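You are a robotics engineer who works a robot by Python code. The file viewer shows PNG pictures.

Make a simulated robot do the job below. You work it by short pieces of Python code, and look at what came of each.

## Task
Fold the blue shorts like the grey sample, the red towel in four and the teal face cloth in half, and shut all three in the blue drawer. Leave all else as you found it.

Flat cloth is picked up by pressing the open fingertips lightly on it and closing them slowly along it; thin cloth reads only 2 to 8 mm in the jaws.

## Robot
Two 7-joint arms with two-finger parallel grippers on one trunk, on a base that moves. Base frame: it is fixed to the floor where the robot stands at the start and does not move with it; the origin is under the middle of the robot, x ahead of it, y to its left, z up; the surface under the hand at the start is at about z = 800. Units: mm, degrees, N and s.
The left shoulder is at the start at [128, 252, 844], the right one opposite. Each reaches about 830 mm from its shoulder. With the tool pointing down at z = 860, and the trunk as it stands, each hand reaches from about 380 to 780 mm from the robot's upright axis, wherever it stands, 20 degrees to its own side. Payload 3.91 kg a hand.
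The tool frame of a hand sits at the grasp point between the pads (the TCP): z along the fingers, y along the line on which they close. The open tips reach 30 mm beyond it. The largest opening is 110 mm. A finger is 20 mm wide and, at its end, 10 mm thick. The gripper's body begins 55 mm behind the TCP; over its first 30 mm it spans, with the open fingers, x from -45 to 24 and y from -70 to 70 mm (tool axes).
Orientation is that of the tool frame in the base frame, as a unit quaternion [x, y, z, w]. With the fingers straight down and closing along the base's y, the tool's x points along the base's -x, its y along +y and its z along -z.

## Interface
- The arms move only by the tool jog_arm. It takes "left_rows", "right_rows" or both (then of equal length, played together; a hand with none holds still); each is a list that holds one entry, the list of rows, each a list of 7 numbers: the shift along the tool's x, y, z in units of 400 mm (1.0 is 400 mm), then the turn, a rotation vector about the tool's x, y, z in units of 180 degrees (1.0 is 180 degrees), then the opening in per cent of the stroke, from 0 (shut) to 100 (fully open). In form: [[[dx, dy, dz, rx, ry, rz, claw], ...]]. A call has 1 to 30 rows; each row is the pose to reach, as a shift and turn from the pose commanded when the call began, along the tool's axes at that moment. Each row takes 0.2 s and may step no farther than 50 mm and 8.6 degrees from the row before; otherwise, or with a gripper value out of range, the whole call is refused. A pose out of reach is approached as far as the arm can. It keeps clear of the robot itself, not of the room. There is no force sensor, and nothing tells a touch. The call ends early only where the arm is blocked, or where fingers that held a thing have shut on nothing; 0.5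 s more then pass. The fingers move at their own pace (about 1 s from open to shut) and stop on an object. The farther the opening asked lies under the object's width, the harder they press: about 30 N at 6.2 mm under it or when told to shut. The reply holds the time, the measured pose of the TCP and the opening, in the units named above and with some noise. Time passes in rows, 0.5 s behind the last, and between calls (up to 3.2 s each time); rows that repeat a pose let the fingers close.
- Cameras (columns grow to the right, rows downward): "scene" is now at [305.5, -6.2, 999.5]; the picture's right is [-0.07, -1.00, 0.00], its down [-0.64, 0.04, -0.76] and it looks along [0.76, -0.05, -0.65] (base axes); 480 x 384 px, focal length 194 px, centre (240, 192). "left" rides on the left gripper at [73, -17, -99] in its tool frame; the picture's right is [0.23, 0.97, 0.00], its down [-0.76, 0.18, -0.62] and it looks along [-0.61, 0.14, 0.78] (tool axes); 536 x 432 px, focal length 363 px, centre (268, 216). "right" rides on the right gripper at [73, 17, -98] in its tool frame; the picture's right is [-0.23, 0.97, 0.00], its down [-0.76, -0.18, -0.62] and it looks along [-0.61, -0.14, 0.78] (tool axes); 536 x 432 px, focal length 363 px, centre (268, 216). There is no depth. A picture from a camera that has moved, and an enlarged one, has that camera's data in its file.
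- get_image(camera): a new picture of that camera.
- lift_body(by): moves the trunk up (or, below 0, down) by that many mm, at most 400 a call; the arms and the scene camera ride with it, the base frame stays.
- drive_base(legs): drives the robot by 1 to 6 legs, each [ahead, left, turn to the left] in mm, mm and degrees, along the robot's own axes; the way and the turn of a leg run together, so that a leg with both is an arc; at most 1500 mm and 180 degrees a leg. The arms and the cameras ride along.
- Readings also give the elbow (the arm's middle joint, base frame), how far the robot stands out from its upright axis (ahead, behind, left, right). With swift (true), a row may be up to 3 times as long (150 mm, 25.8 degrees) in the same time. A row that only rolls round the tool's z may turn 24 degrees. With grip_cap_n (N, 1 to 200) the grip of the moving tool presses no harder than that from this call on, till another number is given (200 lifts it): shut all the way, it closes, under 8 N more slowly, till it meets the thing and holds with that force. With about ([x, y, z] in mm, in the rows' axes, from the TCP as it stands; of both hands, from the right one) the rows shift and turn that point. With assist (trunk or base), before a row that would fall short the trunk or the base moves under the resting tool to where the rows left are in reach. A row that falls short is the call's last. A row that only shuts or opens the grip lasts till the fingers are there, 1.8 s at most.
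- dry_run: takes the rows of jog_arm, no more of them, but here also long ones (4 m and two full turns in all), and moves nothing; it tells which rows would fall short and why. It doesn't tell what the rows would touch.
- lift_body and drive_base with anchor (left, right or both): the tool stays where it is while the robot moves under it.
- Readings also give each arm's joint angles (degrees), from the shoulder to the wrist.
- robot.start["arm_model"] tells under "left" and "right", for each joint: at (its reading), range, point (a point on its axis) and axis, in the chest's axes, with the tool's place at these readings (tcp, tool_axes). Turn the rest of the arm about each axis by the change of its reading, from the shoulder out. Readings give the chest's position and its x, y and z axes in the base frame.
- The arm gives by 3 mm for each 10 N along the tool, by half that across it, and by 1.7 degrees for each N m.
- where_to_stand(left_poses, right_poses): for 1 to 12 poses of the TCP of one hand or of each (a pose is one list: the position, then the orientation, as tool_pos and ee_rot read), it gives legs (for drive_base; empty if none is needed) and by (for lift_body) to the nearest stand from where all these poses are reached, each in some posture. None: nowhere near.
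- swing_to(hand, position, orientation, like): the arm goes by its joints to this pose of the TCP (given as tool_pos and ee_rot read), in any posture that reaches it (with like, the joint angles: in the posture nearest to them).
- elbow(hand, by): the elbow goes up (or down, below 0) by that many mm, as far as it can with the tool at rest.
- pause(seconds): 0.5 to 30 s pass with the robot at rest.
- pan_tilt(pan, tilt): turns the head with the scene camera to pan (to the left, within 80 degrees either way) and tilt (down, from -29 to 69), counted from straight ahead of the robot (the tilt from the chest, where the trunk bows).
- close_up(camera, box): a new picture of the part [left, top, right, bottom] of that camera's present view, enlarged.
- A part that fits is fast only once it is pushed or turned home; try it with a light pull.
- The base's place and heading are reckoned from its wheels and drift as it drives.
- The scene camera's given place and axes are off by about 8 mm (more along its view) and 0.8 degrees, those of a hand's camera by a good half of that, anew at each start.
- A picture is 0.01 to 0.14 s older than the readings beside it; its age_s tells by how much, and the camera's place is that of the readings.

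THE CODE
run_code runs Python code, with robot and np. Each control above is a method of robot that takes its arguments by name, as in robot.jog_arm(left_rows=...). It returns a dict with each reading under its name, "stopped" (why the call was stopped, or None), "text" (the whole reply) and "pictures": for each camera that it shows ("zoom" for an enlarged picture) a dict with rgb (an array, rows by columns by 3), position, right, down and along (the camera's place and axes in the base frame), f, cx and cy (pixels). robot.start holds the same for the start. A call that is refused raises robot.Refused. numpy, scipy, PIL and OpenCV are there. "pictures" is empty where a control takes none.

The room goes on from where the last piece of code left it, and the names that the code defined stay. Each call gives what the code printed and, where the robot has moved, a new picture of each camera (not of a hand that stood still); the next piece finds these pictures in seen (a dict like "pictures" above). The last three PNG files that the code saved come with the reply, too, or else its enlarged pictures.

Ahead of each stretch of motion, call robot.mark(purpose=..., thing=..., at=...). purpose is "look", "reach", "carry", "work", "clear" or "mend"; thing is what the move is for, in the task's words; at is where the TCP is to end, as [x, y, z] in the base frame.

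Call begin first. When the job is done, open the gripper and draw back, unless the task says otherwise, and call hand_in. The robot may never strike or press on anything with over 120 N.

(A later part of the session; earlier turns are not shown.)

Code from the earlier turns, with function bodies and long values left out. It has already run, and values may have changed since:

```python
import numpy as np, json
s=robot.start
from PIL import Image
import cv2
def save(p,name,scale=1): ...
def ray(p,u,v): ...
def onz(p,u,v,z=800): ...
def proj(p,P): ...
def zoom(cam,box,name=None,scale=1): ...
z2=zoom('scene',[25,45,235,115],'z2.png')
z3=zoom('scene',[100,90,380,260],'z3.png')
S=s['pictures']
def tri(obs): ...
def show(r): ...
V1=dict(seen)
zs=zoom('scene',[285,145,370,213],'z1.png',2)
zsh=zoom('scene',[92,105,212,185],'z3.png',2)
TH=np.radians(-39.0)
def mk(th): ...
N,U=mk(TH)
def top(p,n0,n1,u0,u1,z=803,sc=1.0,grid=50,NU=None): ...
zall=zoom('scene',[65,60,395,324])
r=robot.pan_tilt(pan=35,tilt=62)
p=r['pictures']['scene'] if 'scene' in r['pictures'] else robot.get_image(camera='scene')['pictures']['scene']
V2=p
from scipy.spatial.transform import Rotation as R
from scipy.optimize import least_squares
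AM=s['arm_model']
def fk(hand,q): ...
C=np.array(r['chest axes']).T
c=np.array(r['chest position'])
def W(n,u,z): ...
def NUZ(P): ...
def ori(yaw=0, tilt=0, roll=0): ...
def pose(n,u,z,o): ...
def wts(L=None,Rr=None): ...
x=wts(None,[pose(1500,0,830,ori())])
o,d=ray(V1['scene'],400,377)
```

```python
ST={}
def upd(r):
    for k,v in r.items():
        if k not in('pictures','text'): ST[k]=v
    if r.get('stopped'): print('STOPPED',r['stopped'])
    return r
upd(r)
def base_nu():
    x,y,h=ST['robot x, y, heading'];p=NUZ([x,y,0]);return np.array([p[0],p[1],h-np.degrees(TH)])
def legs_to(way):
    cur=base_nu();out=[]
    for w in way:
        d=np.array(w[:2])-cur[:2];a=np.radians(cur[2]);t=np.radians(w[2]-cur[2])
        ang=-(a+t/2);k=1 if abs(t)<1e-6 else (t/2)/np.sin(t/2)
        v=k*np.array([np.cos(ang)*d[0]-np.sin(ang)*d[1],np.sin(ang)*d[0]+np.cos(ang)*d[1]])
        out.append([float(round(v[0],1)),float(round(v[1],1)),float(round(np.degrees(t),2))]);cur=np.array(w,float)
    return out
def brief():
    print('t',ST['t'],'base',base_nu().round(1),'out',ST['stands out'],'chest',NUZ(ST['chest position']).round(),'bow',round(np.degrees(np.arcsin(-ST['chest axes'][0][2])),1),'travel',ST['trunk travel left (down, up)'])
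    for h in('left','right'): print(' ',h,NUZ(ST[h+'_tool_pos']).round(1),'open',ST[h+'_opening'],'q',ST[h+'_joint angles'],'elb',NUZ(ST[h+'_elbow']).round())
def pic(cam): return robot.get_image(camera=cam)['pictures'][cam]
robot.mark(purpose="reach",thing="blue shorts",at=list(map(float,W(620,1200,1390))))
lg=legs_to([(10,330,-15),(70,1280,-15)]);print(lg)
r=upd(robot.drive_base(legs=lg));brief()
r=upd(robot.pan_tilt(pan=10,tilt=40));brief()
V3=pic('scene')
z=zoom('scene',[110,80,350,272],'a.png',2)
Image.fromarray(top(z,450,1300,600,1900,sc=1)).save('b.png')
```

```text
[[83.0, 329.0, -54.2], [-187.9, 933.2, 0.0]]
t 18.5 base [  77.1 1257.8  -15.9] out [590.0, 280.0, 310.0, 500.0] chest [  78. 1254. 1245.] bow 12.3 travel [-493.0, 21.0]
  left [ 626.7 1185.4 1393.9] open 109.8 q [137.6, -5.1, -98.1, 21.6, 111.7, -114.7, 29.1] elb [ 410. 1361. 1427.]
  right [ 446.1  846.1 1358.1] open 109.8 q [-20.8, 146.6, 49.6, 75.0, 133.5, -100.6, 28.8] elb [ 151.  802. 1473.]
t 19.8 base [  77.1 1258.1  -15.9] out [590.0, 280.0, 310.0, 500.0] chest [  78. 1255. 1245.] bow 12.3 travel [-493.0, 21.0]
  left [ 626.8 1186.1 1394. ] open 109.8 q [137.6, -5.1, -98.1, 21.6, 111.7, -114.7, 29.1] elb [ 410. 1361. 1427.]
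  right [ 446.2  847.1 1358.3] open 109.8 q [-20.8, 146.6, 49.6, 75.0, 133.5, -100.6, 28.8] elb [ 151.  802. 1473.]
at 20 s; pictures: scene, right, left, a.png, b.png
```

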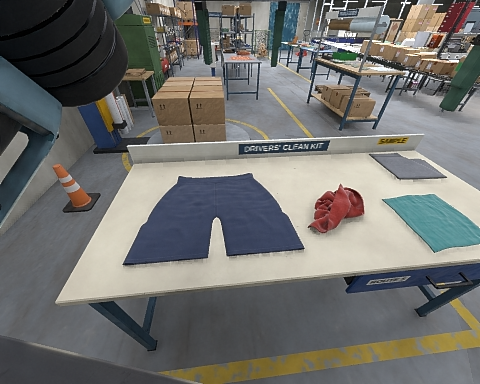

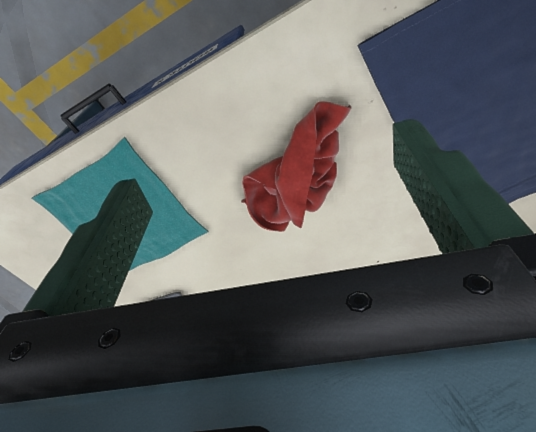

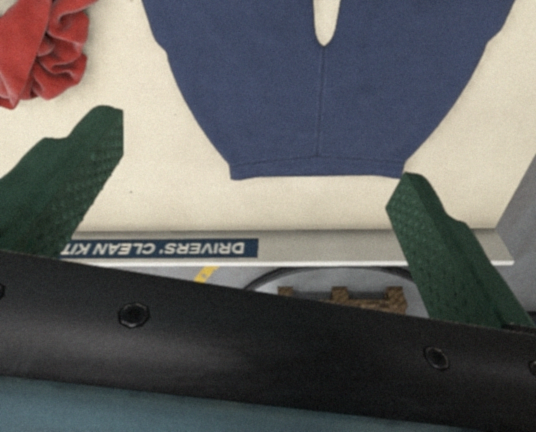

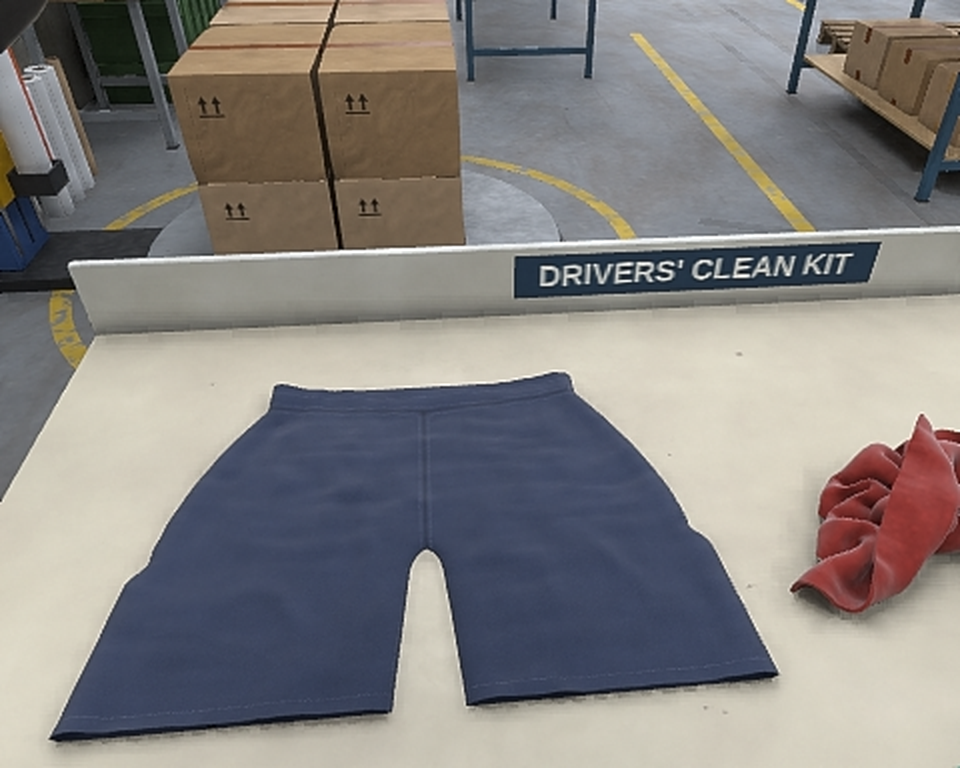

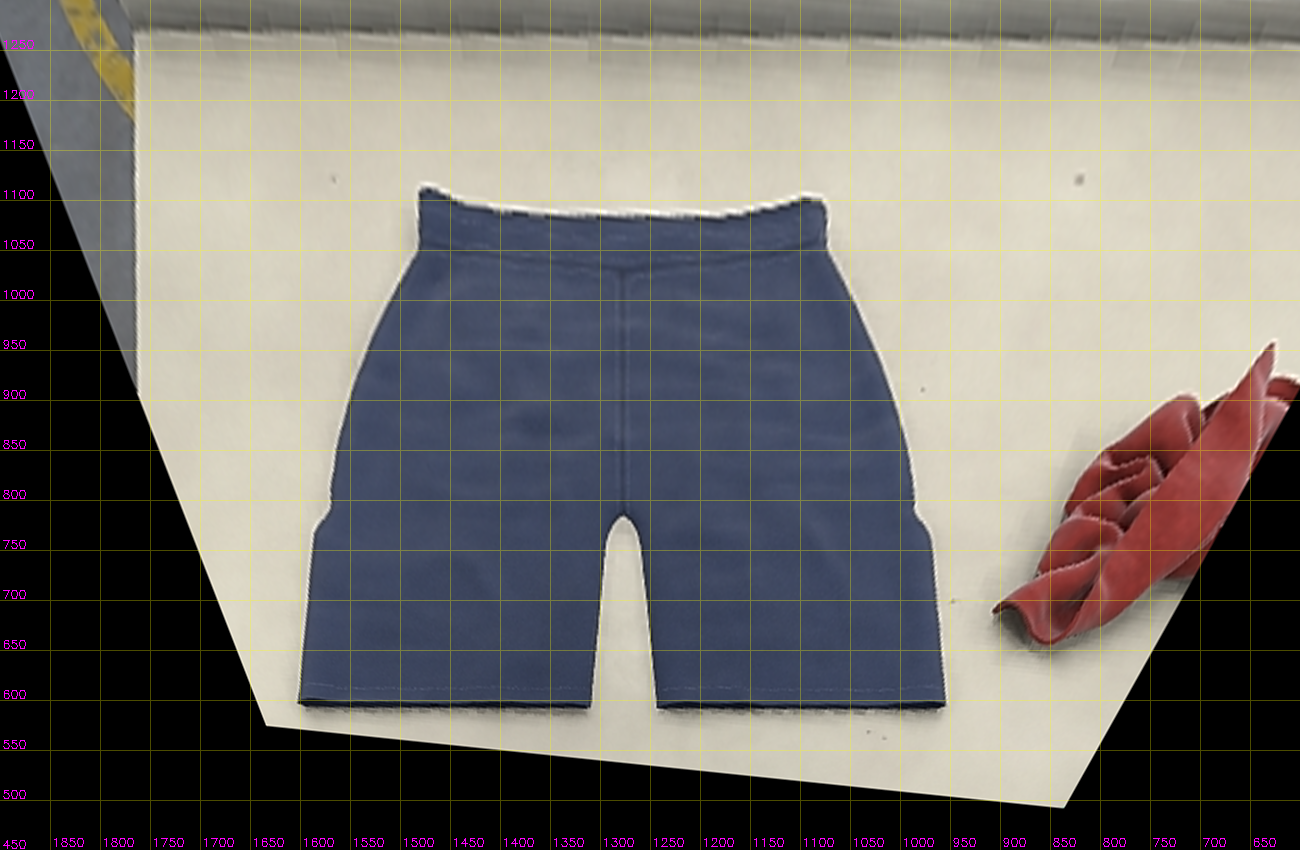

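```python
V3={'scene':V3,'left':pic('left'),'right':pic('right')}
V3z=z
V3t=zoom('scene',[360,150,480,246+20])
V3L=zoom('left',[130,0,536,220]);V3R=zoom('right',[20,100,230,280]);V3R2=zoom('right',[330,0,536,220])
def hsv(p): return cv2.cvtColor(cv2.GaussianBlur(p['rgb'],(0,0),.8),cv2.COLOR_RGB2HSV).astype(int)
def mask(p,kind):
    h=hsv(p);H,Sx,Vx=h[...,0],h[...,1],h[...,2]
    if kind=='teal': m=(H>78)&(H<98)&(Sx>55)&(Vx>75)
    if kind=='blue': m=(H>100)&(H<130)&(Sx>45)&(Vx>25)&(Vx<170)
    if kind=='red': m=((H<8)|(H>170))&(Sx>80)
    return m.astype('u1')
def contour(p,kind,seed):
    m=mask(p,kind);m=cv2.morphologyEx(m,cv2.MORPH_OPEN,np.ones((3,3),'u1'))
    n,lab=cv2.connectedComponents(m)
    best=None
    for i in range(1,n):
        ys,xs=np.nonzero(lab==i)
        if len(xs)<200: continue
        c=NUZ(onz(p,xs.mean(),ys.mean(),803))[:2];d=np.linalg.norm(c-seed)
        if best is None or d<best[0]: best=(d,i)
    if best is None or best[0]>450: return None
    cs,_=cv2.findContours((lab==best[1]).astype('u1'),cv2.RETR_EXTERNAL,cv2.CHAIN_APPROX_NONE)
    c=max(cs,key=len)[:,0,:]
    g=cv2.GaussianBlur(p['rgb'].astype('f4').mean(2),(0,0),.7)
    gy,gx=np.gradient(g);mx=cv2.dilate(g,np.ones((7,7),'u1'))
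    out=[]
    sm=cv2.GaussianBlur((lab==best[1]).astype('f4'),(0,0),2);sy,sx=np.gradient(sm)
    from scipy.ndimage import map_coordinates as mc
    for x,y in c[::3]:
        if x<5 or y<5 or x>g.shape[1]-6 or y>g.shape[0]-6: continue
        nv=-np.array([sx[y,x],sy[y,x]]);l=np.linalg.norm(nv)
        if l<1e-3: continue
        nv/=l;t=np.linspace(-3.5,4.5,33);v=mc(g,[y+nv[1]*t,x+nv[0]*t],order=1)
        if v[-1]<150 or v[-1]-v[0]<35: continue
        k=np.argmax(np.gradient(v));out.append([x+nv[0]*t[k]+.5,y+nv[1]*t[k]+.5])
    return np.array(out)
views=[('scene',0,z3),('scene',0,z2),('left',0,S['left']),('right',0,S['right']),('scene',0,zall),('scene',0,zsh),('left',0,V1['left']),('right',0,V1['right']),('scene',0,V2),
       ('scene',1,V3z),('scene',1,V3t),('left',1,V3L),('right',1,V3R),('right',1,V3R2)]
CT=[]
ims=[]
for cam,stn,p in views:
    im=p['rgb'].copy()
    for kind,seed in(('teal',[680,380]),('blue',[830,1300])):
        c=contour(p,kind,np.array(seed))
        if c is not None and len(c)>10:
            CT.append((cam,stn,p,kind,c))
            for x,y in c: cv2.circle(im,(int(x),int(y)),1,(255,0,0),-1)
    ims.append(cv2.resize(im,(400,320)))
ims+= [ims[0]*0]*2
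Image.fromarray(np.vstack([np.hstack(ims[i*4:i*4+4]) for i in range(4)])).save('a.png')
print([(a,b,k,len(c)) for a,b,p,k,c in CT])
```

```text
[('scene', 0, 'teal', 97), ('scene', 0, 'blue', 17), ('scene', 0, 'teal', 29), ('left', 0, 'teal', 31), ('scene', 0, 'teal', 89), ('scene', 0, 'blue', 117), ('scene', 0, 'blue', 291), ('left', 0, 'teal', 95), ('left', 0, 'blue', 22), ('right', 0, 'teal', 145), ('scene', 0, 'teal', 75), ('scene', 0, 'blue', 93), ('scene', 1, 'blue', 250), ('scene', 1, 'teal', 111), ('left', 1, 'blue', 253), ('right', 1, 'teal', 181), ('right', 1, 'blue', 68)]
at 20 s; pictures: a.png
```

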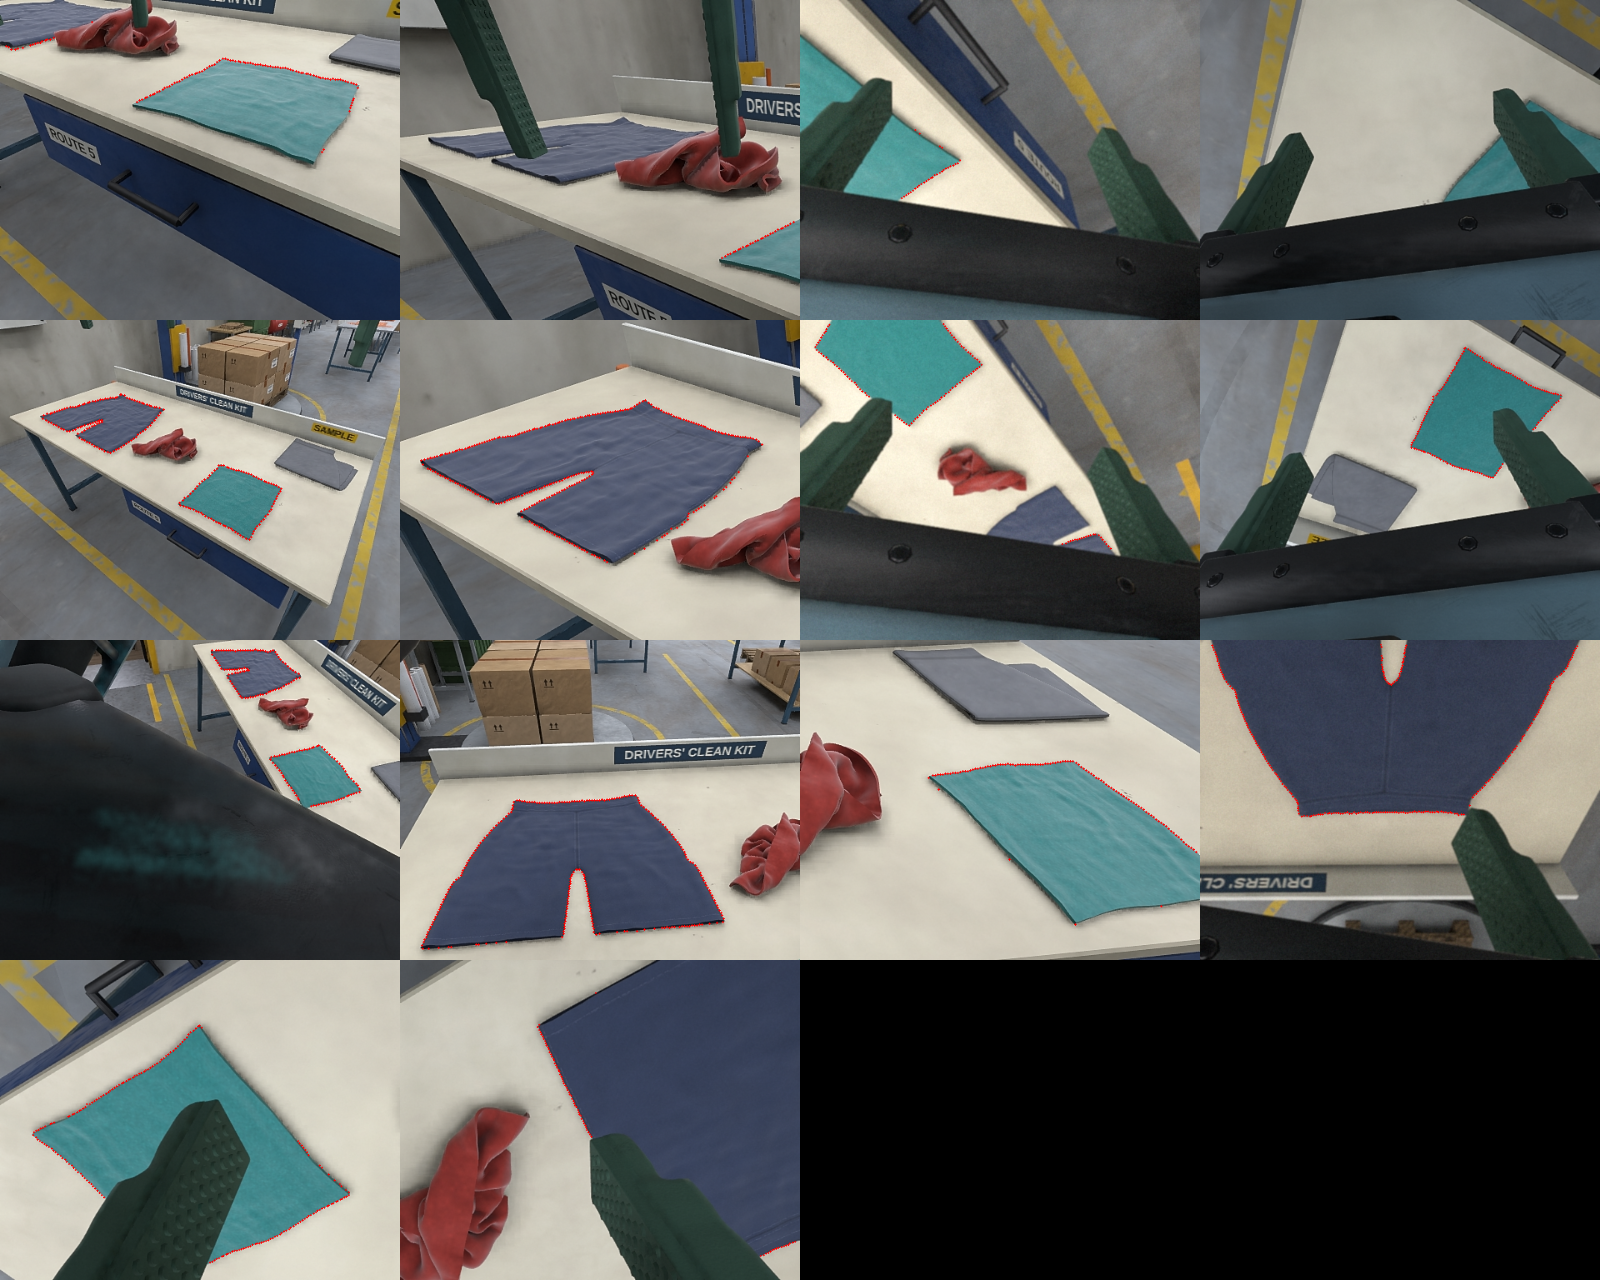

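```python
from scipy.spatial import cKDTree
def corr(p,x):
    M=np.array([p['right'],p['down'],p['along']],float).T
    M2=M@R.from_rotvec(np.radians(x[:3])).as_matrix()
    q=dict(p);q['right'],q['down'],q['along']=M2.T;q['position']=np.array(p['position'])+M@x[3:6];return q
def bp(p,c,z):
    d=p['along'][None]+np.outer((c[:,0]-p['cx'])/p['f'],p['right'])+np.outer((c[:,1]-p['cy'])/p['f'],p['down'])
    return p['position']+d*((z-p['position'][2])/d[:,2])[:,None]
B1=np.array(ST['robot x, y, heading'][:2])
idx={'scene':0,'left':6,'right':12}
def pts(x):
    out=[]
    for cam,stn,p,kind,c in CT:
        P=bp(corr(p,x[idx[cam]:idx[cam]+6]),c,x[18]+(2 if kind=='blue' else 0))[:,:2]
        if stn==0:
            a=np.radians(x[21]);P=(P-B1)@np.array([[np.cos(a),np.sin(a)],[-np.sin(a),np.cos(a)]])+B1+x[19:21]
        out.append(P)
    return out
refs={'blue':12,'teal':9}
def densify(P):
    o=[];t=[]
    for i in range(2,len(P)-2):
        d=P[i+2]-P[i-2]
        if np.linalg.norm(d)<45: o.append(i);t.append(d/np.linalg.norm(d))
    return np.array(o),np.array(t)
x=np.zeros(22);x[18]=803;x[19:21]=(-40*U)[:2]
sig=np.array([.6,.6,.6,6,6,10]+[.35,.35,.35,4,4,5]*2+[15,30,30,1.5]);x0=np.zeros(22);x0[18]=803
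for it,gate in enumerate([60,50,40,30,20,15,10,8,8,6]):
    Ps=pts(x);M=[]
    for i,(cam,stn,p,kind,c) in enumerate(CT):
        for j in ([12] if kind=='blue' else [9,15]):
            if i==j or i<4 and CT[i][0]=='scene' and (kind=='blue' or i==2): continue
            o,t=densify(Ps[j]);d,k=cKDTree(Ps[j][o]).query(Ps[i]);ok=d<gate
            M.append((i,np.nonzero(ok)[0],j,o[k[ok]],np.c_[-t[k[ok],1],t[k[ok],0]]))
    def f(x):
        Ps=pts(x)
        return np.concatenate([((Ps[i][a]-Ps[j][b])*nv).sum(1)/6 for i,a,j,b,nv in M]+[(x-x0)/sig])
    sol=least_squares(f,x,x_scale=sig,loss='soft_l1');x=sol.x
print(x.round(2));Ps=pts(x)
print([(i,len(a),round(float(np.std(((Ps[i][a]-Ps[j][b])*nv).sum(1))),1)) for i,a,j,b,nv in M if len(a)])
print(np.sqrt(np.diag(np.linalg.inv(sol.jac.T@sol.jac))).round(2))
CAL={k:x[v:v+6].copy() for k,v in idx.items()};XC=x.copy()
a=top(corr(V3z,CAL['scene']),450,1300,850,1850,z=x[18]+2);b=top(corr(V3L,CAL['left']),450,1300,850,1850,z=x[18]+2)
Image.fromarray(cv2.addWeighted(a,.6,b,.4,0)).save('a.png')
```

```text
[-8.2000e-01  2.0000e-01 -1.3000e-01  5.7600e+00  3.2500e+00  1.1000e-01
  2.2000e-01 -0.0000e+00 -9.1000e-01 -7.3000e-01 -9.5000e-01 -1.6600e+00
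  5.1000e-01  6.2000e-01 -8.0000e-02 -1.7600e+00 -3.9800e+00 -1.3340e+01
  8.0817e+02  4.9900e+00 -3.7500e+00 -3.9000e-01]
[(0, 75, 2.0), (0, 57, 2.1), (3, 26, 0.7), (3, 4, 0.2), (4, 79, 1.4), (4, 60, 1.2), (5, 77, 2.3), (6, 165, 2.3), (7, 79, 0.9), (7, 54, 0.7), (8, 15, 1.4), (9, 100, 0.7), (10, 64, 1.7), (10, 46, 1.6), (11, 29, 4.6), (13, 109, 1.0), (13, 61, 0.6), (14, 187, 1.6), (15, 168, 0.7), (16, 67, 1.0)]
[0.05 0.14 0.12 2.21 2.42 2.58 0.11 0.2  0.18 2.74 2.47 2.81 0.21 0.16
 0.17 2.47 3.31 3.12 3.16 4.03 1.96 0.08]
at 20 s; pictures: a.png
```

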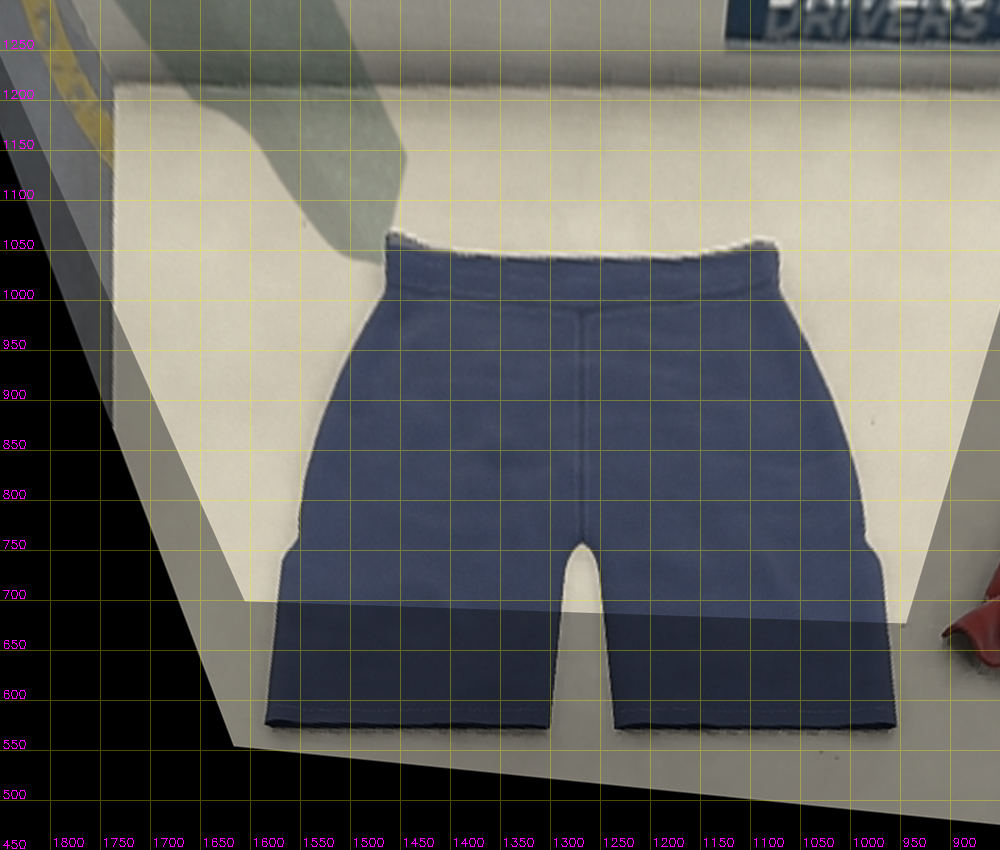

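```python
robot.mark(purpose="reach",thing="blue shorts",at=list(map(float,W(620,1185,1240))))
r=upd(robot.lift_body(by=-170));brief();print(r['text'][-200:])
def cpic(cam): return corr(pic(cam),CAL[cam])
def czoom(cam,box,name=None,scale=1): return corr(zoom(cam,box,name,scale),CAL[cam])
p=cpic('scene')
Image.fromarray(top(p,400,1300,300,1850,z=805,sc=.8)).save('a.png')
```

```text
t 22.4 base [  77.  1258.   -15.9] out [590.0, 310.0, 340.0, 520.0] chest [ 134. 1239. 1071.] bow 32.4 travel [-323.0, 191.0]
  left [ 626.2 1186.5 1225.5] open 109.8 q [159.0, 8.5, -87.1, 52.0, 111.6, -115.1, 49.0] elb [ 482. 1423. 1261.]
  right [ 445.9  846.7 1189.1] open 109.8 q [8.6, 142.1, 46.7, 87.0, 136.6, -100.1, 33.5] elb [ 156.  776. 1305.]
9]
stands out: [590.0, 310.0, 340.0, 520.0]
chest position: [883.9, 878.5, 1071.2]
chest axes: [[0.4863, -0.6908, -0.5351], [0.8177, 0.5756, 0.0], [0.308, -0.4375, 0.8448]]
head pan, tilt: [9.9, 40.1]
at 22 s; pictures: scene, right, left, a.png
```

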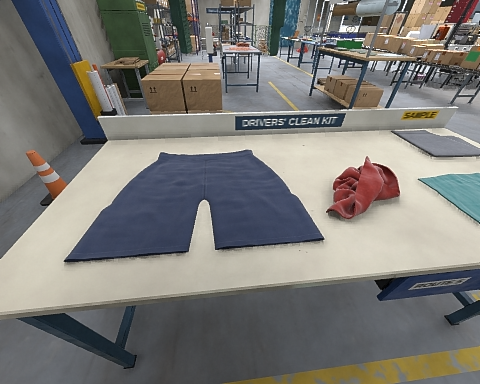

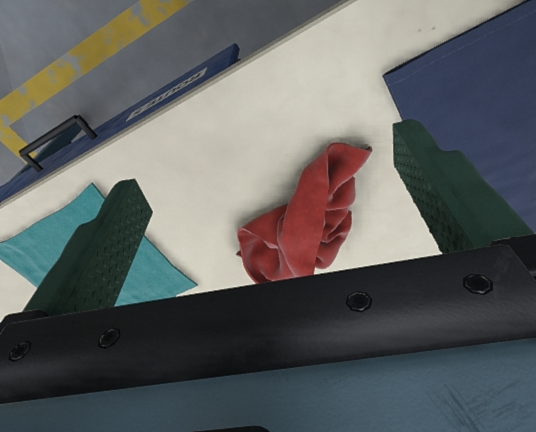

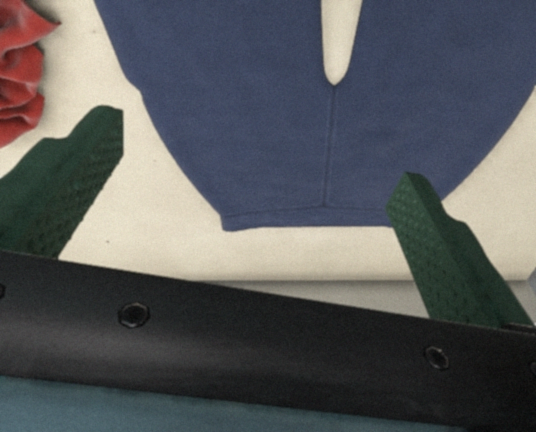

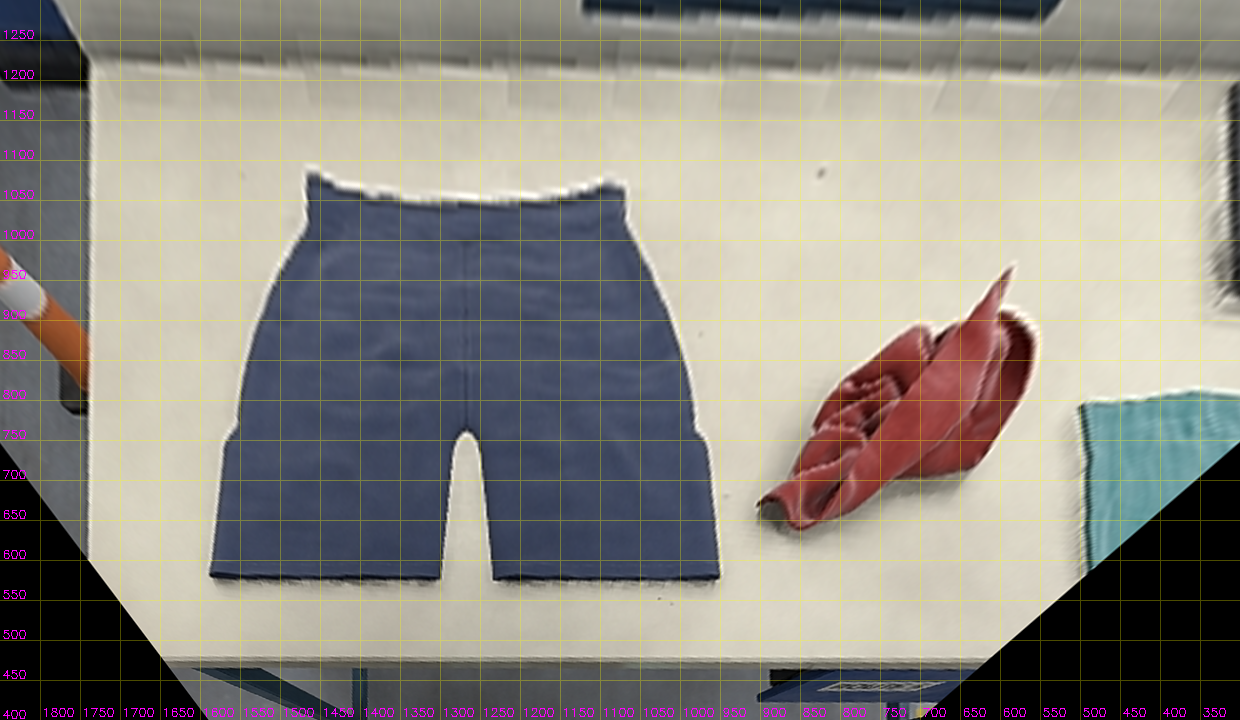

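```python
def rot(a,t):
    K=np.array([[0,-a[2],a[1]],[a[2],0,-a[0]],[-a[1],a[0],0]]);return np.eye(3)+np.sin(t)*K+(1-np.cos(t))*K@K
MD={h:dict(ax=[np.array(a)/np.linalg.norm(a) for a in AM[h]['axis']],pt=[np.array(a,float) for a in AM[h]['point']],at=np.array(AM[h]['at']),rg=np.array(AM[h]['range']),tcp=np.array(AM[h]['tcp']),ta=R.from_matrix(np.array(AM[h]['tool_axes']).T).as_matrix()) for h in AM}
def fkj(h,q):
    m=MD[h];Rm=np.eye(3);t=np.zeros(3);P=[];A=[];d=np.radians(q-m['at'])
    for i in range(7):
        P.append(Rm@m['pt'][i]+t);A.append(Rm@m['ax'][i]);Ri=rot(m['ax'][i],d[i])
        t=Rm@(m['pt'][i]-Ri@m['pt'][i])+t;Rm=Rm@Ri
    return Rm@m['tcp']+t,Rm@m['ta'],np.array(P),np.array(A)
TR=np.array([[857.8,113,44.2],[1071.2,59.6,32.4],[1244.7,0.5,12.3]])
def chest(b,zc):
    # b=(n,u,heading in bench frame) -> chest pose in base frame
    xx=np.interp(zc,TR[:,0],TR[:,1]);bw=np.interp(zc,TR[:,0],TR[:,2])
    Rz=R.from_euler('z',b[2]+np.degrees(TH),degrees=True)
    return W(b[0],b[1],0)+Rz.apply([xx,0,zc]),(Rz*R.from_euler('y',bw,degrees=True)).as_matrix()
def chest_now(): return np.array(ST['chest position']),np.array(ST['chest axes']).T
QN=np.array([115,40,-70,70,60,-80,0.])
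def ik(h,P,o,ch,q0=None,it=60,qn=None):
    c,Cm=ch;p=Cm.T@(np.array(P)-c);Rt=Cm.T@o.as_matrix();m=MD[h]
    q=np.array(QN if q0 is None else q0,float);mid=m['rg'].mean(1);hr=(m['rg'][:,1]-m['rg'][:,0])/2
    for k in range(it):
        pp,Rr,Pj,A=fkj(h,q)
        e=np.r_[p-pp,200*R.from_matrix(Rt@Rr.T).as_rotvec()]
        J=np.vstack([np.cross(A,pp-Pj).T,200*A.T])
        Ji=J.T@np.linalg.inv(J@J.T+100*np.eye(6))
        dq=Ji@e
        if k<it-8:
            zz=(q-mid)/hr;g=-zz**5*.6 if qn is None else -np.radians(q-qn)*.3
            dq=dq+(np.eye(7)-np.linalg.pinv(J)@J)@g
        mxx=np.abs(dq).max()
        if mxx>.3:dq*=.3/mxx
        q=np.clip(q+np.degrees(dq),m['rg'][:,0],m['rg'][:,1])
    pp,Rr,Pj,A=fkj(h,q);e=np.r_[p-pp,200*R.from_matrix(Rt@Rr.T).as_rotvec()]
    mg=np.minimum(q-m['rg'][:,0],m['rg'][:,1]-q)
    return dict(q=q,err=np.linalg.norm(e),mg=mg.min(),pts=np.array([Cm@x+c for x in (Pj[1],Pj[3],Pj[5],pp-55*Rr[:,2],pp)]),cam=Cm@(pp+Rr@np.array([73,0,-99]))+c)
def best_ik(h,P,o,ch):
    out=[]
    for s5,s6 in((1,-1),(-1,1)):
        for q7 in(-100,0,100):
            a=ik(h,P,o,ch,[115,40,-70,70,90*s5,80*s6,q7]);out.append(a)
    out=[a for a in out if a['err']<2 and a['q'][1]<90] or out
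    return sorted(out,key=lambda a:(a['err']>2,-round(a['mg']),a['err']))
def samp(a):
    p=a['pts'];return np.vstack([np.linspace(p[i],p[i+1],8) for i in range(3)]+[a['cam']])
def clear(a,b): return np.linalg.norm(samp(a)[:,None]-samp(b)[None],axis=2).min()
ch=chest(base_nu(),1071.2);print(ch[0],chest_now()[0])
for b,pl,pr,tl,tr in [((250,1160,-15),(1000,1090),(620,977),30,0),((250,1420,-15),(1000,1446),(620,1559),30,0),((250,1460,-20),(1000,1446),(620,1559),35,0),((220,1460,-25),(1000,1446),(620,1559),35,0)]:
    ch=chest(b,1071)
    La=best_ik('left',W(*pl,828),ori(0,tl),ch);Ra=best_ik('right',W(*pr,835),ori(0,tr),ch)
    print(b)
    for a in La[:3]+Ra[:3]: print('  ',a['q'].round(),round(a['err'],1),round(a['mg']),NUZ(a['pts'][1]).round())
    print('  clear',clear(La[0],Ra[0]))
```

```text
[ 885.77031302  880.43827684 1071.2       ] [ 883.9  878.5 1071.2]
(250, 1160, -15)
   [110.  11. -76.  54.  48. -75.  60.] 0.0 34 [ 712. 1331.  993.]
   [ 120.   11. -100.   54. -113.   66. -114.] 0.0 34 [ 719. 1331. 1042.]
   [ 120.   11. -100.   54. -113.   66. -114.] 0.0 34 [ 719. 1331. 1042.]
   [121.  29. -95. 120.  86. -85.  76.] 0.0 24 [ 518.  687. 1051.]
   [121.  29. -95. 120.  86. -85.  76.] 0.0 24 [ 518.  687. 1051.]
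   [121.  29. -95. 120.  86. -85.  76.] 0.0 24 [ 518.  687. 1051.]
  clear 290.46614732388616
(250, 1420, -15)
   [ 120.   28.  -99.   71. -116.   66. -114.] 0.0 48 [ 720. 1688. 1044.]
   [ 120.   28.  -99.   71. -116.   66. -114.] 0.0 48 [ 720. 1688. 1044.]
   [108.  27. -76.  71.  50. -76.  59.] 0.0 39 [ 712. 1687.  988.]
   [118. -23. -93.  76.  87. -88.  88.] 35.3 0 [ 583. 1233. 1037.]
   [118. -23. -93.  76.  87. -88.  88.] 35.3 0 [ 583. 1233. 1037.]
   [118. -23. -93.  76.  87. -88.  88.] 35.3 0 [ 583. 1233. 1037.]
  clear 142.9588251035058
(250, 1460, -20)
   [ 120.   32. -100.   77. -124.   67. -104.] 0.0 40 [ 740. 1708. 1044.]
   [ 120.   32. -100.   77. -124.   67. -104.] 0.0 40 [ 740. 1708. 1044.]
   [106.  31. -76.  77.  43. -77.  67.] 0.0 38 [ 731. 1710.  982.]
   [119. -23. -93.  80.  87. -88.  85.] 18.9 0 [ 566. 1245. 1039.]
   [119. -23. -93.  80.  87. -88.  85.] 18.9 0 [ 566. 1245. 1039.]
   [119. -23. -93.  80.  87. -88.  85.] 18.9 0 [ 566. 1245. 1039.]
  clear 152.55143921584295
(220, 1460, -25)
   [ 119.   38.  -99.   75. -124.   66. -107.] 0.0 40 [ 726. 1701. 1041.]
   [105.  37. -74.  75.  44. -75.  65.] 0.0 40 [ 718. 1701.  982.]
   [ 119.   38.  -99.   75. -124.   66. -107.] 0.0 40 [ 726. 1701. 1041.]
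   [117. -23. -92.  69.  85. -89.  76.] 86.9 0 [ 515. 1218. 1031.]
   [117. -23. -92.  69.  85. -89.  76.] 86.9 0 [ 515. 1218. 1031.]
   [117. -23. -92.  69.  85. -89.  76.] 86.9 0 [ 515. 1218. 1031.]
  clear 169.60179826830736
at 22 s; pictures: none, as the robot has not moved
```

```python
import itertools
def ev(b,zc,pl,ol,pr,orr):
    ch=chest(b,zc)
    a=ik('left',W(*pl),ol,ch,[115,20,-85,70,70,-80,70],it=35);c=ik('right',W(*pr),orr,ch,[115,20,-85,70,70,-80,70],it=35)
    return a,c
res=[]
for zc in(1071,1170):
  for n0 in(220,260):
    for u0 in(1000,1050,1100):
      for ps in(0,10,20,30):
        for tl in(-20,0):
          a,c=ev((n0,u0,ps),zc,(620,977,835),ori(0,tl),(1000,1090,831),ori(0,30))
          if a['err']<2 and c['err']<2: res.append((round(clear(a,c)),round(a['mg']),round(c['mg']),round(c['q'][3]),zc,n0,u0,ps,tl))
for x_ in sorted(res,reverse=True)[:25]: print(x_)
ch=chest_now();hb=base_nu()
Pm=W(hb[0],hb[1],0)+R.from_euler('z',hb[2]+np.degrees(TH),degrees=True).apply([430,-270,1120])
for a in best_ik('right',Pm,ori(hb[2]+110),ch)[:4]: print(a['q'].round(),a['err'])
```

```text
(165, 1, 34, 79, 1071, 260, 1000, 30, 0)
(164, 11, 37, 64, 1071, 260, 1000, 20, 0)
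(161, 2, 45, 60, 1170, 260, 1000, 30, 0)
(146, 3, 37, 73, 1071, 260, 1050, 20, 0)
(133, 13, 31, 54, 1071, 260, 1050, 10, 0)
(132, 0, 37, 73, 1071, 260, 1050, 20, -20)
(131, 10, 35, 47, 1071, 220, 1000, 20, 0)
(130, 9, 37, 64, 1071, 260, 1000, 20, -20)
(128, 22, 20, 40, 1071, 260, 1000, 10, 0)
(127, 4, 40, 51, 1170, 260, 1050, 20, 0)
(127, 1, 40, 59, 1071, 220, 1050, 20, 0)
(121, 12, 29, 37, 1170, 260, 1000, 20, 0)
(120, 5, 40, 64, 1071, 260, 1100, 10, 0)
(98, 4, 40, 64, 1071, 260, 1100, 10, -20)
(96, 13, 31, 54, 1071, 260, 1050, 10, -20)
(90, 6, 35, 47, 1071, 220, 1000, 20, -20)
(86, 4, 33, 46, 1071, 220, 1100, 10, 0)
(84, 21, 20, 40, 1071, 260, 1000, 10, -20)
(84, 16, 19, 41, 1071, 260, 1100, 0, 0)
(79, 5, 28, 37, 1170, 260, 1100, 10, 0)
(78, 7, 29, 37, 1170, 260, 1000, 20, -20)
(77, 13, 22, 31, 1071, 220, 1050, 10, 0)
(69, 1, 23, 25, 1170, 220, 1050, 20, 0)
(58, 1, 33, 46, 1071, 220, 1100, 10, -20)
(52, 16, 19, 41, 1071, 260, 1100, 0, -20)
[155.  52. -86. 106. -61. 112. 130.] 2.479101809169292e-13
[155.  52. -86. 106. -61. 112. 130.] 5.270434350127816e-13
[ 151.   52.  -82.  106.  118. -114.  -49.] 1.1179705301044224e-13
[ 151.   52.  -82.  106.  118. -114.  -49.] 2.2263590685745918e-13
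at 22 s; pictures: none, as the robot has not moved
```

```python
Pm=W(hb[0],hb[1],0)+R.from_euler('z',hb[2]+np.degrees(TH),degrees=True).apply([430,-290,1020])
om=ori(hb[2]+115)
a=ik('right',Pm,om,chest_now(),[135,40,-86,100,100,-95,-45]);print(a['q'].round(),a['err'])
def swing(h,P,o,like=None):
    kw=dict(hand=h,position=list(map(float,P)),orientation=list(map(float,o.as_quat())))
    if like is not None: kw['like']=list(map(float,like))
    return upd(robot.swing_to(**kw))
robot.mark(purpose="look",thing="room between the robot's base and the bench, to reach the blue shorts",at=list(map(float,Pm)))
r=swing('right',Pm,om,a['q']);brief()
```

```text
[ 140.   61.  -83.  117.  108. -105.  -55.] 9.494720728883313e-14
t 28.3 base [  77.  1258.   -15.9] out [590.0, 310.0, 340.0, 600.0] chest [ 134. 1239. 1072.] bow 32.3 travel [-323.0, 191.0]
  left [ 626.5 1186.4 1224.4] open 109.8 q [158.7, 8.6, -86.9, 52.3, 111.4, -115.0, 49.2] elb [ 482. 1422. 1260.]
  right [ 410.9  861.3 1019.9] open 109.8 q [139.7, 60.7, -83.4, 117.4, 108.2, -105.0, -55.3] elb [ 179.  678. 1121.]
at 28 s; pictures: scene, right
```

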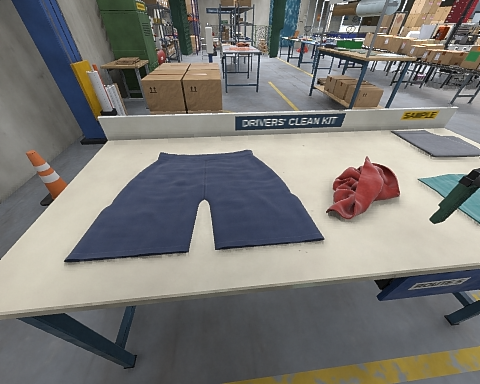

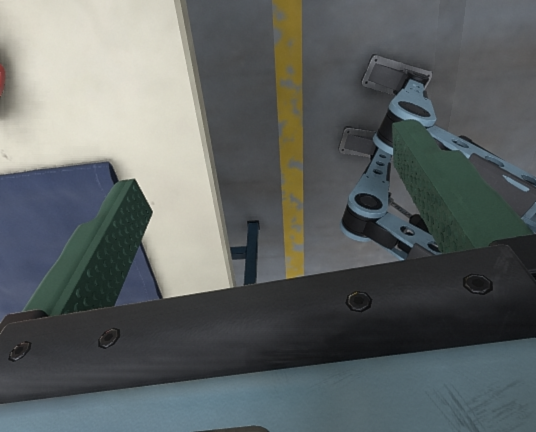

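```python
p=cpic('right');VB=p
zz=czoom('right',[310,30,536,290],'a.png',2)
def tob(P):
    x_,y_,h_=ST['robot x, y, heading'];return R.from_euler('z',-h_,degrees=True).apply(np.array(P)-[x_,y_,0])
print('toes',tob(onz(p,362,84,10)).round(),tob(onz(p,373,55,10)).round(),tob(onz(p,340,151,10)).round(),tob(onz(p,344,128,10)).round(),'heel',tob(onz(p,431,72,10)).round())
for nm,(u,v) in dict(kr=(374,140),kl=(342,226),hipr=(536,180)).items():
    print(nm,[tob(onz(p,u,v,z_)).round() for z_ in(300,400,500,600,700)])
print('leg',NUZ(onz(p,253,223,0)).round())
```

```text
toes [ 81. -76.  10.] [  80. -161.   10.] [ 71. 155.  10.] [86. 72. 10.] heel [-108. -153.   10.]
kr [array([ 96., -29., 300.]), array([139., -71., 400.]), array([ 182., -112.,  500.]), array([ 224., -154.,  600.]), array([ 267., -196.,  700.])]
kl [array([ 81., 253., 300.]), array([125., 177., 400.]), array([170., 101., 500.]), array([214.,  25., 600.]), array([259., -51., 700.])]
hipr [array([-381.,   -9.,  300.]), array([-280.,  -53.,  400.]), array([-180.,  -98.,  500.]), array([ -79., -142.,  600.]), array([  21., -186.,  700.])]
leg [ 515. 1694.    0.]
at 28 s; pictures: a.png
```

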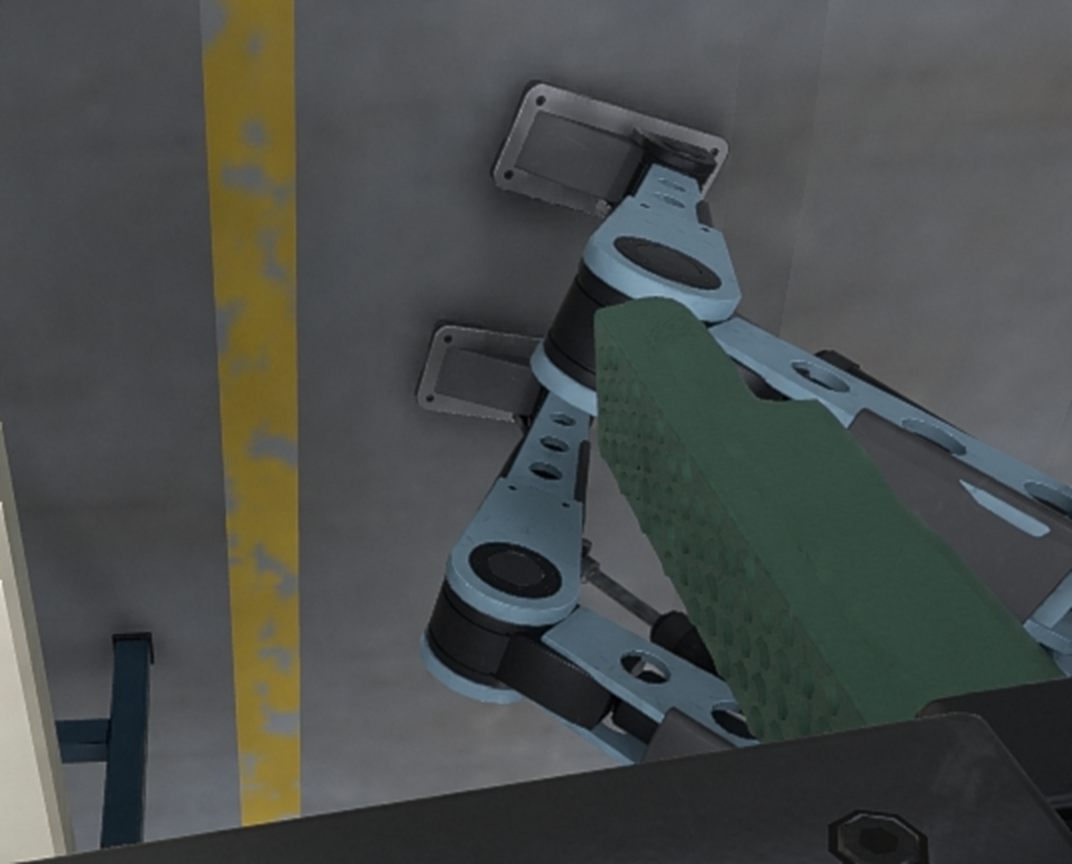

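```python
def tool(h): return np.array(ST[h+'_tool_pos']),R.from_quat(ST[h+'_ee_rot'])
ims=[]
for h in('left','right'):
    raw=pic(h);P0,o=tool(h);im=cv2.resize(raw['rgb'],None,fx=2,fy=2,interpolation=cv2.INTER_CUBIC)
    for p,col in((raw,(255,0,0)),(corr(raw,CAL[h]),(255,255,0))):
        for sy in(-1,1):
            q=[proj(p,P0+o.apply([x_,sy*54.9,z_]))*2 for x_,z_ in((10,-30),(10,30),(-10,30),(-10,-30))]
            cv2.polylines(im,[np.round(q).astype(int)],False,col,1)
    ims.append(im[150:700])
Image.fromarray(np.vstack(ims)).save('a.png')
for b in[(270,1030,10),(270,1060,15),(290,1060,15),(290,1060,20),(300,1080,15),(300,1080,20)]:
    ch=chest(b,1071)
    a0=ik('left',W(620,985,835),ori(0,0),ch,[115,20,-85,70,70,-80,70])
    a,c=ev(b,1071,(632,1150,945),ori(0,0),(1000,1100,835),ori(0,20))
    print(b,[(round(x_['err']),round(x_['mg'])) for x_ in(a0,a,c)],round(clear(a,c)),a0['q'].round(),a['q'].round(),c['q'].round())
for b in[(290,1290,15),(290,1320,15),(290,1320,20),(300,1320,25),(300,1350,20)]:
    a,c=ev(b,1071,(620,1535,842),ori(0,0,-30),(1000,1422,842),ori(0,20,-30))
    print(b,[(round(x_['err']),round(x_['mg'])) for x_ in(a,c)],round(clear(a,c)),a['q'].round(),c['q'].round())
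```

```text
(270, 1030, 10) [(0, 18), (0, 23), (0, 21)] 240 [122.  -5. -96. 104.  88. -85.  99.] [134.  25. -88. 121. 103. -90.  87.] [114.  -2. -78.  36.  60. -77.  49.]
(270, 1060, 15) [(0, 8), (0, 25), (0, 35)] 267 [121. -15. -95.  94.  88. -86.  94.] [135.  14. -88. 114. 103. -90.  85.] [114.  16. -81.  57.  62. -80.  57.]
(290, 1060, 15) [(0, 8), (0, 26), (0, 34)] 278 [121. -15. -95.  97.  88. -85.  98.] [135.  14. -88. 118. 103. -89.  89.] [114.  18. -83.  65.  63. -81.  62.]
(290, 1060, 20) [(0, 3), (0, 26), (0, 33)] 287 [120. -20. -95.  93.  88. -86.  93.] [135.   9. -88. 113. 103. -89.  85.] [114.  28. -84.  73.  64. -82.  67.]
(300, 1080, 15) [(0, 4), (0, 26), (0, 34)] 283 [121. -19. -95.  95.  88. -86.  99.] [135.  11. -87. 117. 103. -89.  92.] [114.  23. -84.  72.  64. -81.  65.]
(300, 1080, 20) [(4, 0), (0, 26), (0, 33)] 287 [120. -23. -94.  91.  87. -87.  95.] [135.   5. -87. 113. 103. -89.  88.] [114.  32. -84.  79.  64. -82.  68.]
(290, 1290, 15) [(0, 16), (48, 8)] 296 [ 98.  57. -72. 128.  96. -72.  51.] [117. -15. -91.  19.  52. -96.  56.]
(290, 1320, 15) [(0, 15), (23, 8)] 284 [ 99.  53. -74. 129.  93. -71.  57.] [116. -15. -87.  19.  48. -96.  54.]
(290, 1320, 20) [(0, 19), (2, 9)] 273 [101.  45. -76. 125.  94. -72.  55.] [116. -14. -87.  11.  50. -94.  51.]
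(300, 1320, 25) [(0, 22), (0, 14)] 297 [103.  40. -78. 122.  94. -73.  53.] [ 120.    6. -100.   45.   66. -101.   68.]
(300, 1350, 20) [(0, 17), (0, 15)] 297 [101.  42. -77. 127.  91. -71.  61.] [ 119.    2.  -98.   42.   63. -100.   65.]
at 28 s; pictures: a.png
```

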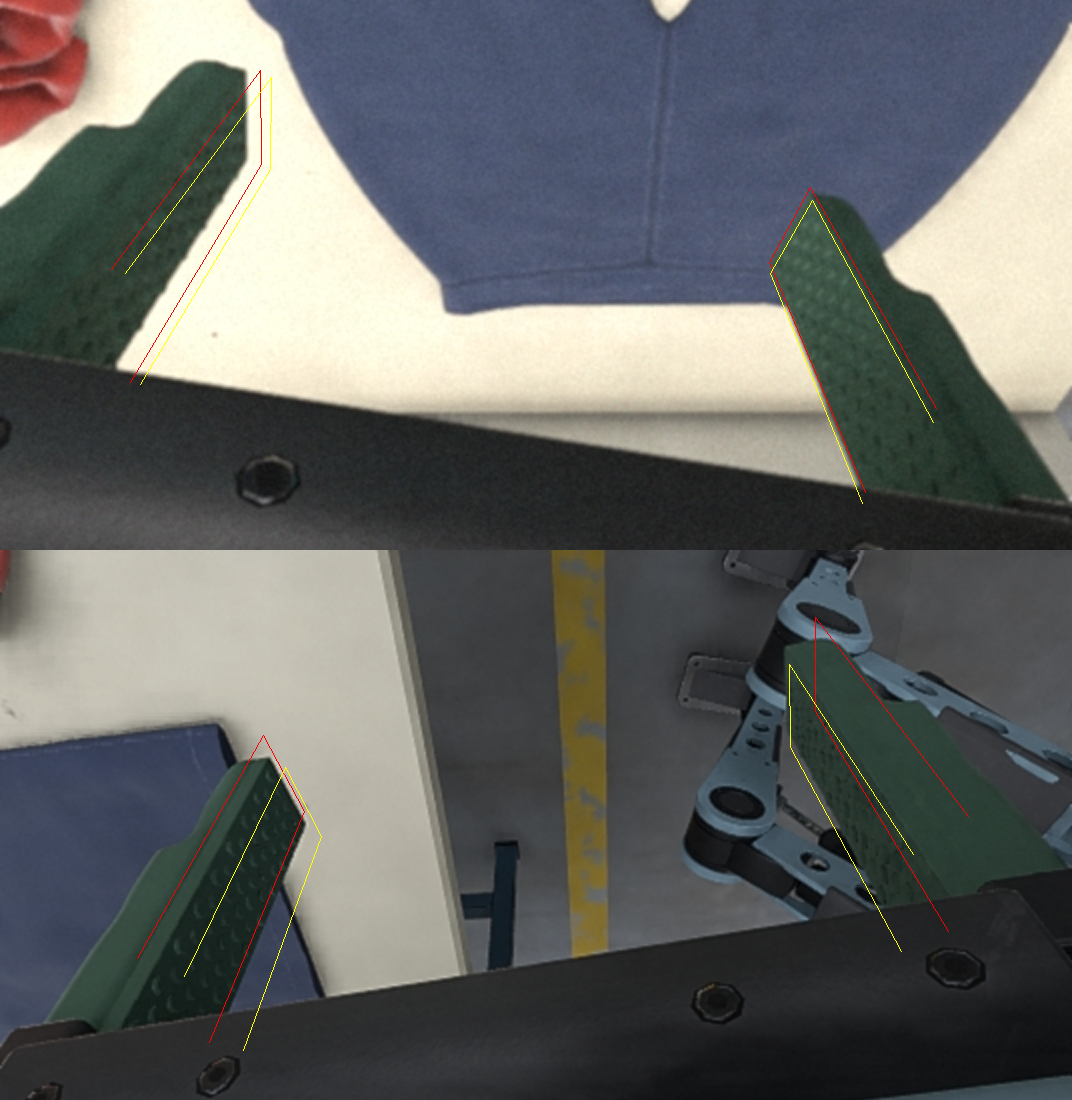

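```python
FT={}
ims=[]
for h,boxes in(('left',[(85,90,175,170),(360,150,450,230)]),('right',[(90,160,180,240),(365,105,455,185)])):
    for bx in boxes:
        z_=zoom(h,list(bx));ims.append(np.clip(z_['rgb'].astype(float)*1.6,0,255).astype('u1'));FT.setdefault(h,[]).append(z_)
Image.fromarray(np.vstack([np.hstack(ims[:2]),np.hstack(ims[2:])])).save('a.png')
zf=zoom('scene',[415,165,480,235],'b.png',2)
FTtool={h:tool(h) for h in FT}
```

```text
at 28 s; pictures: a.png, b.png
```

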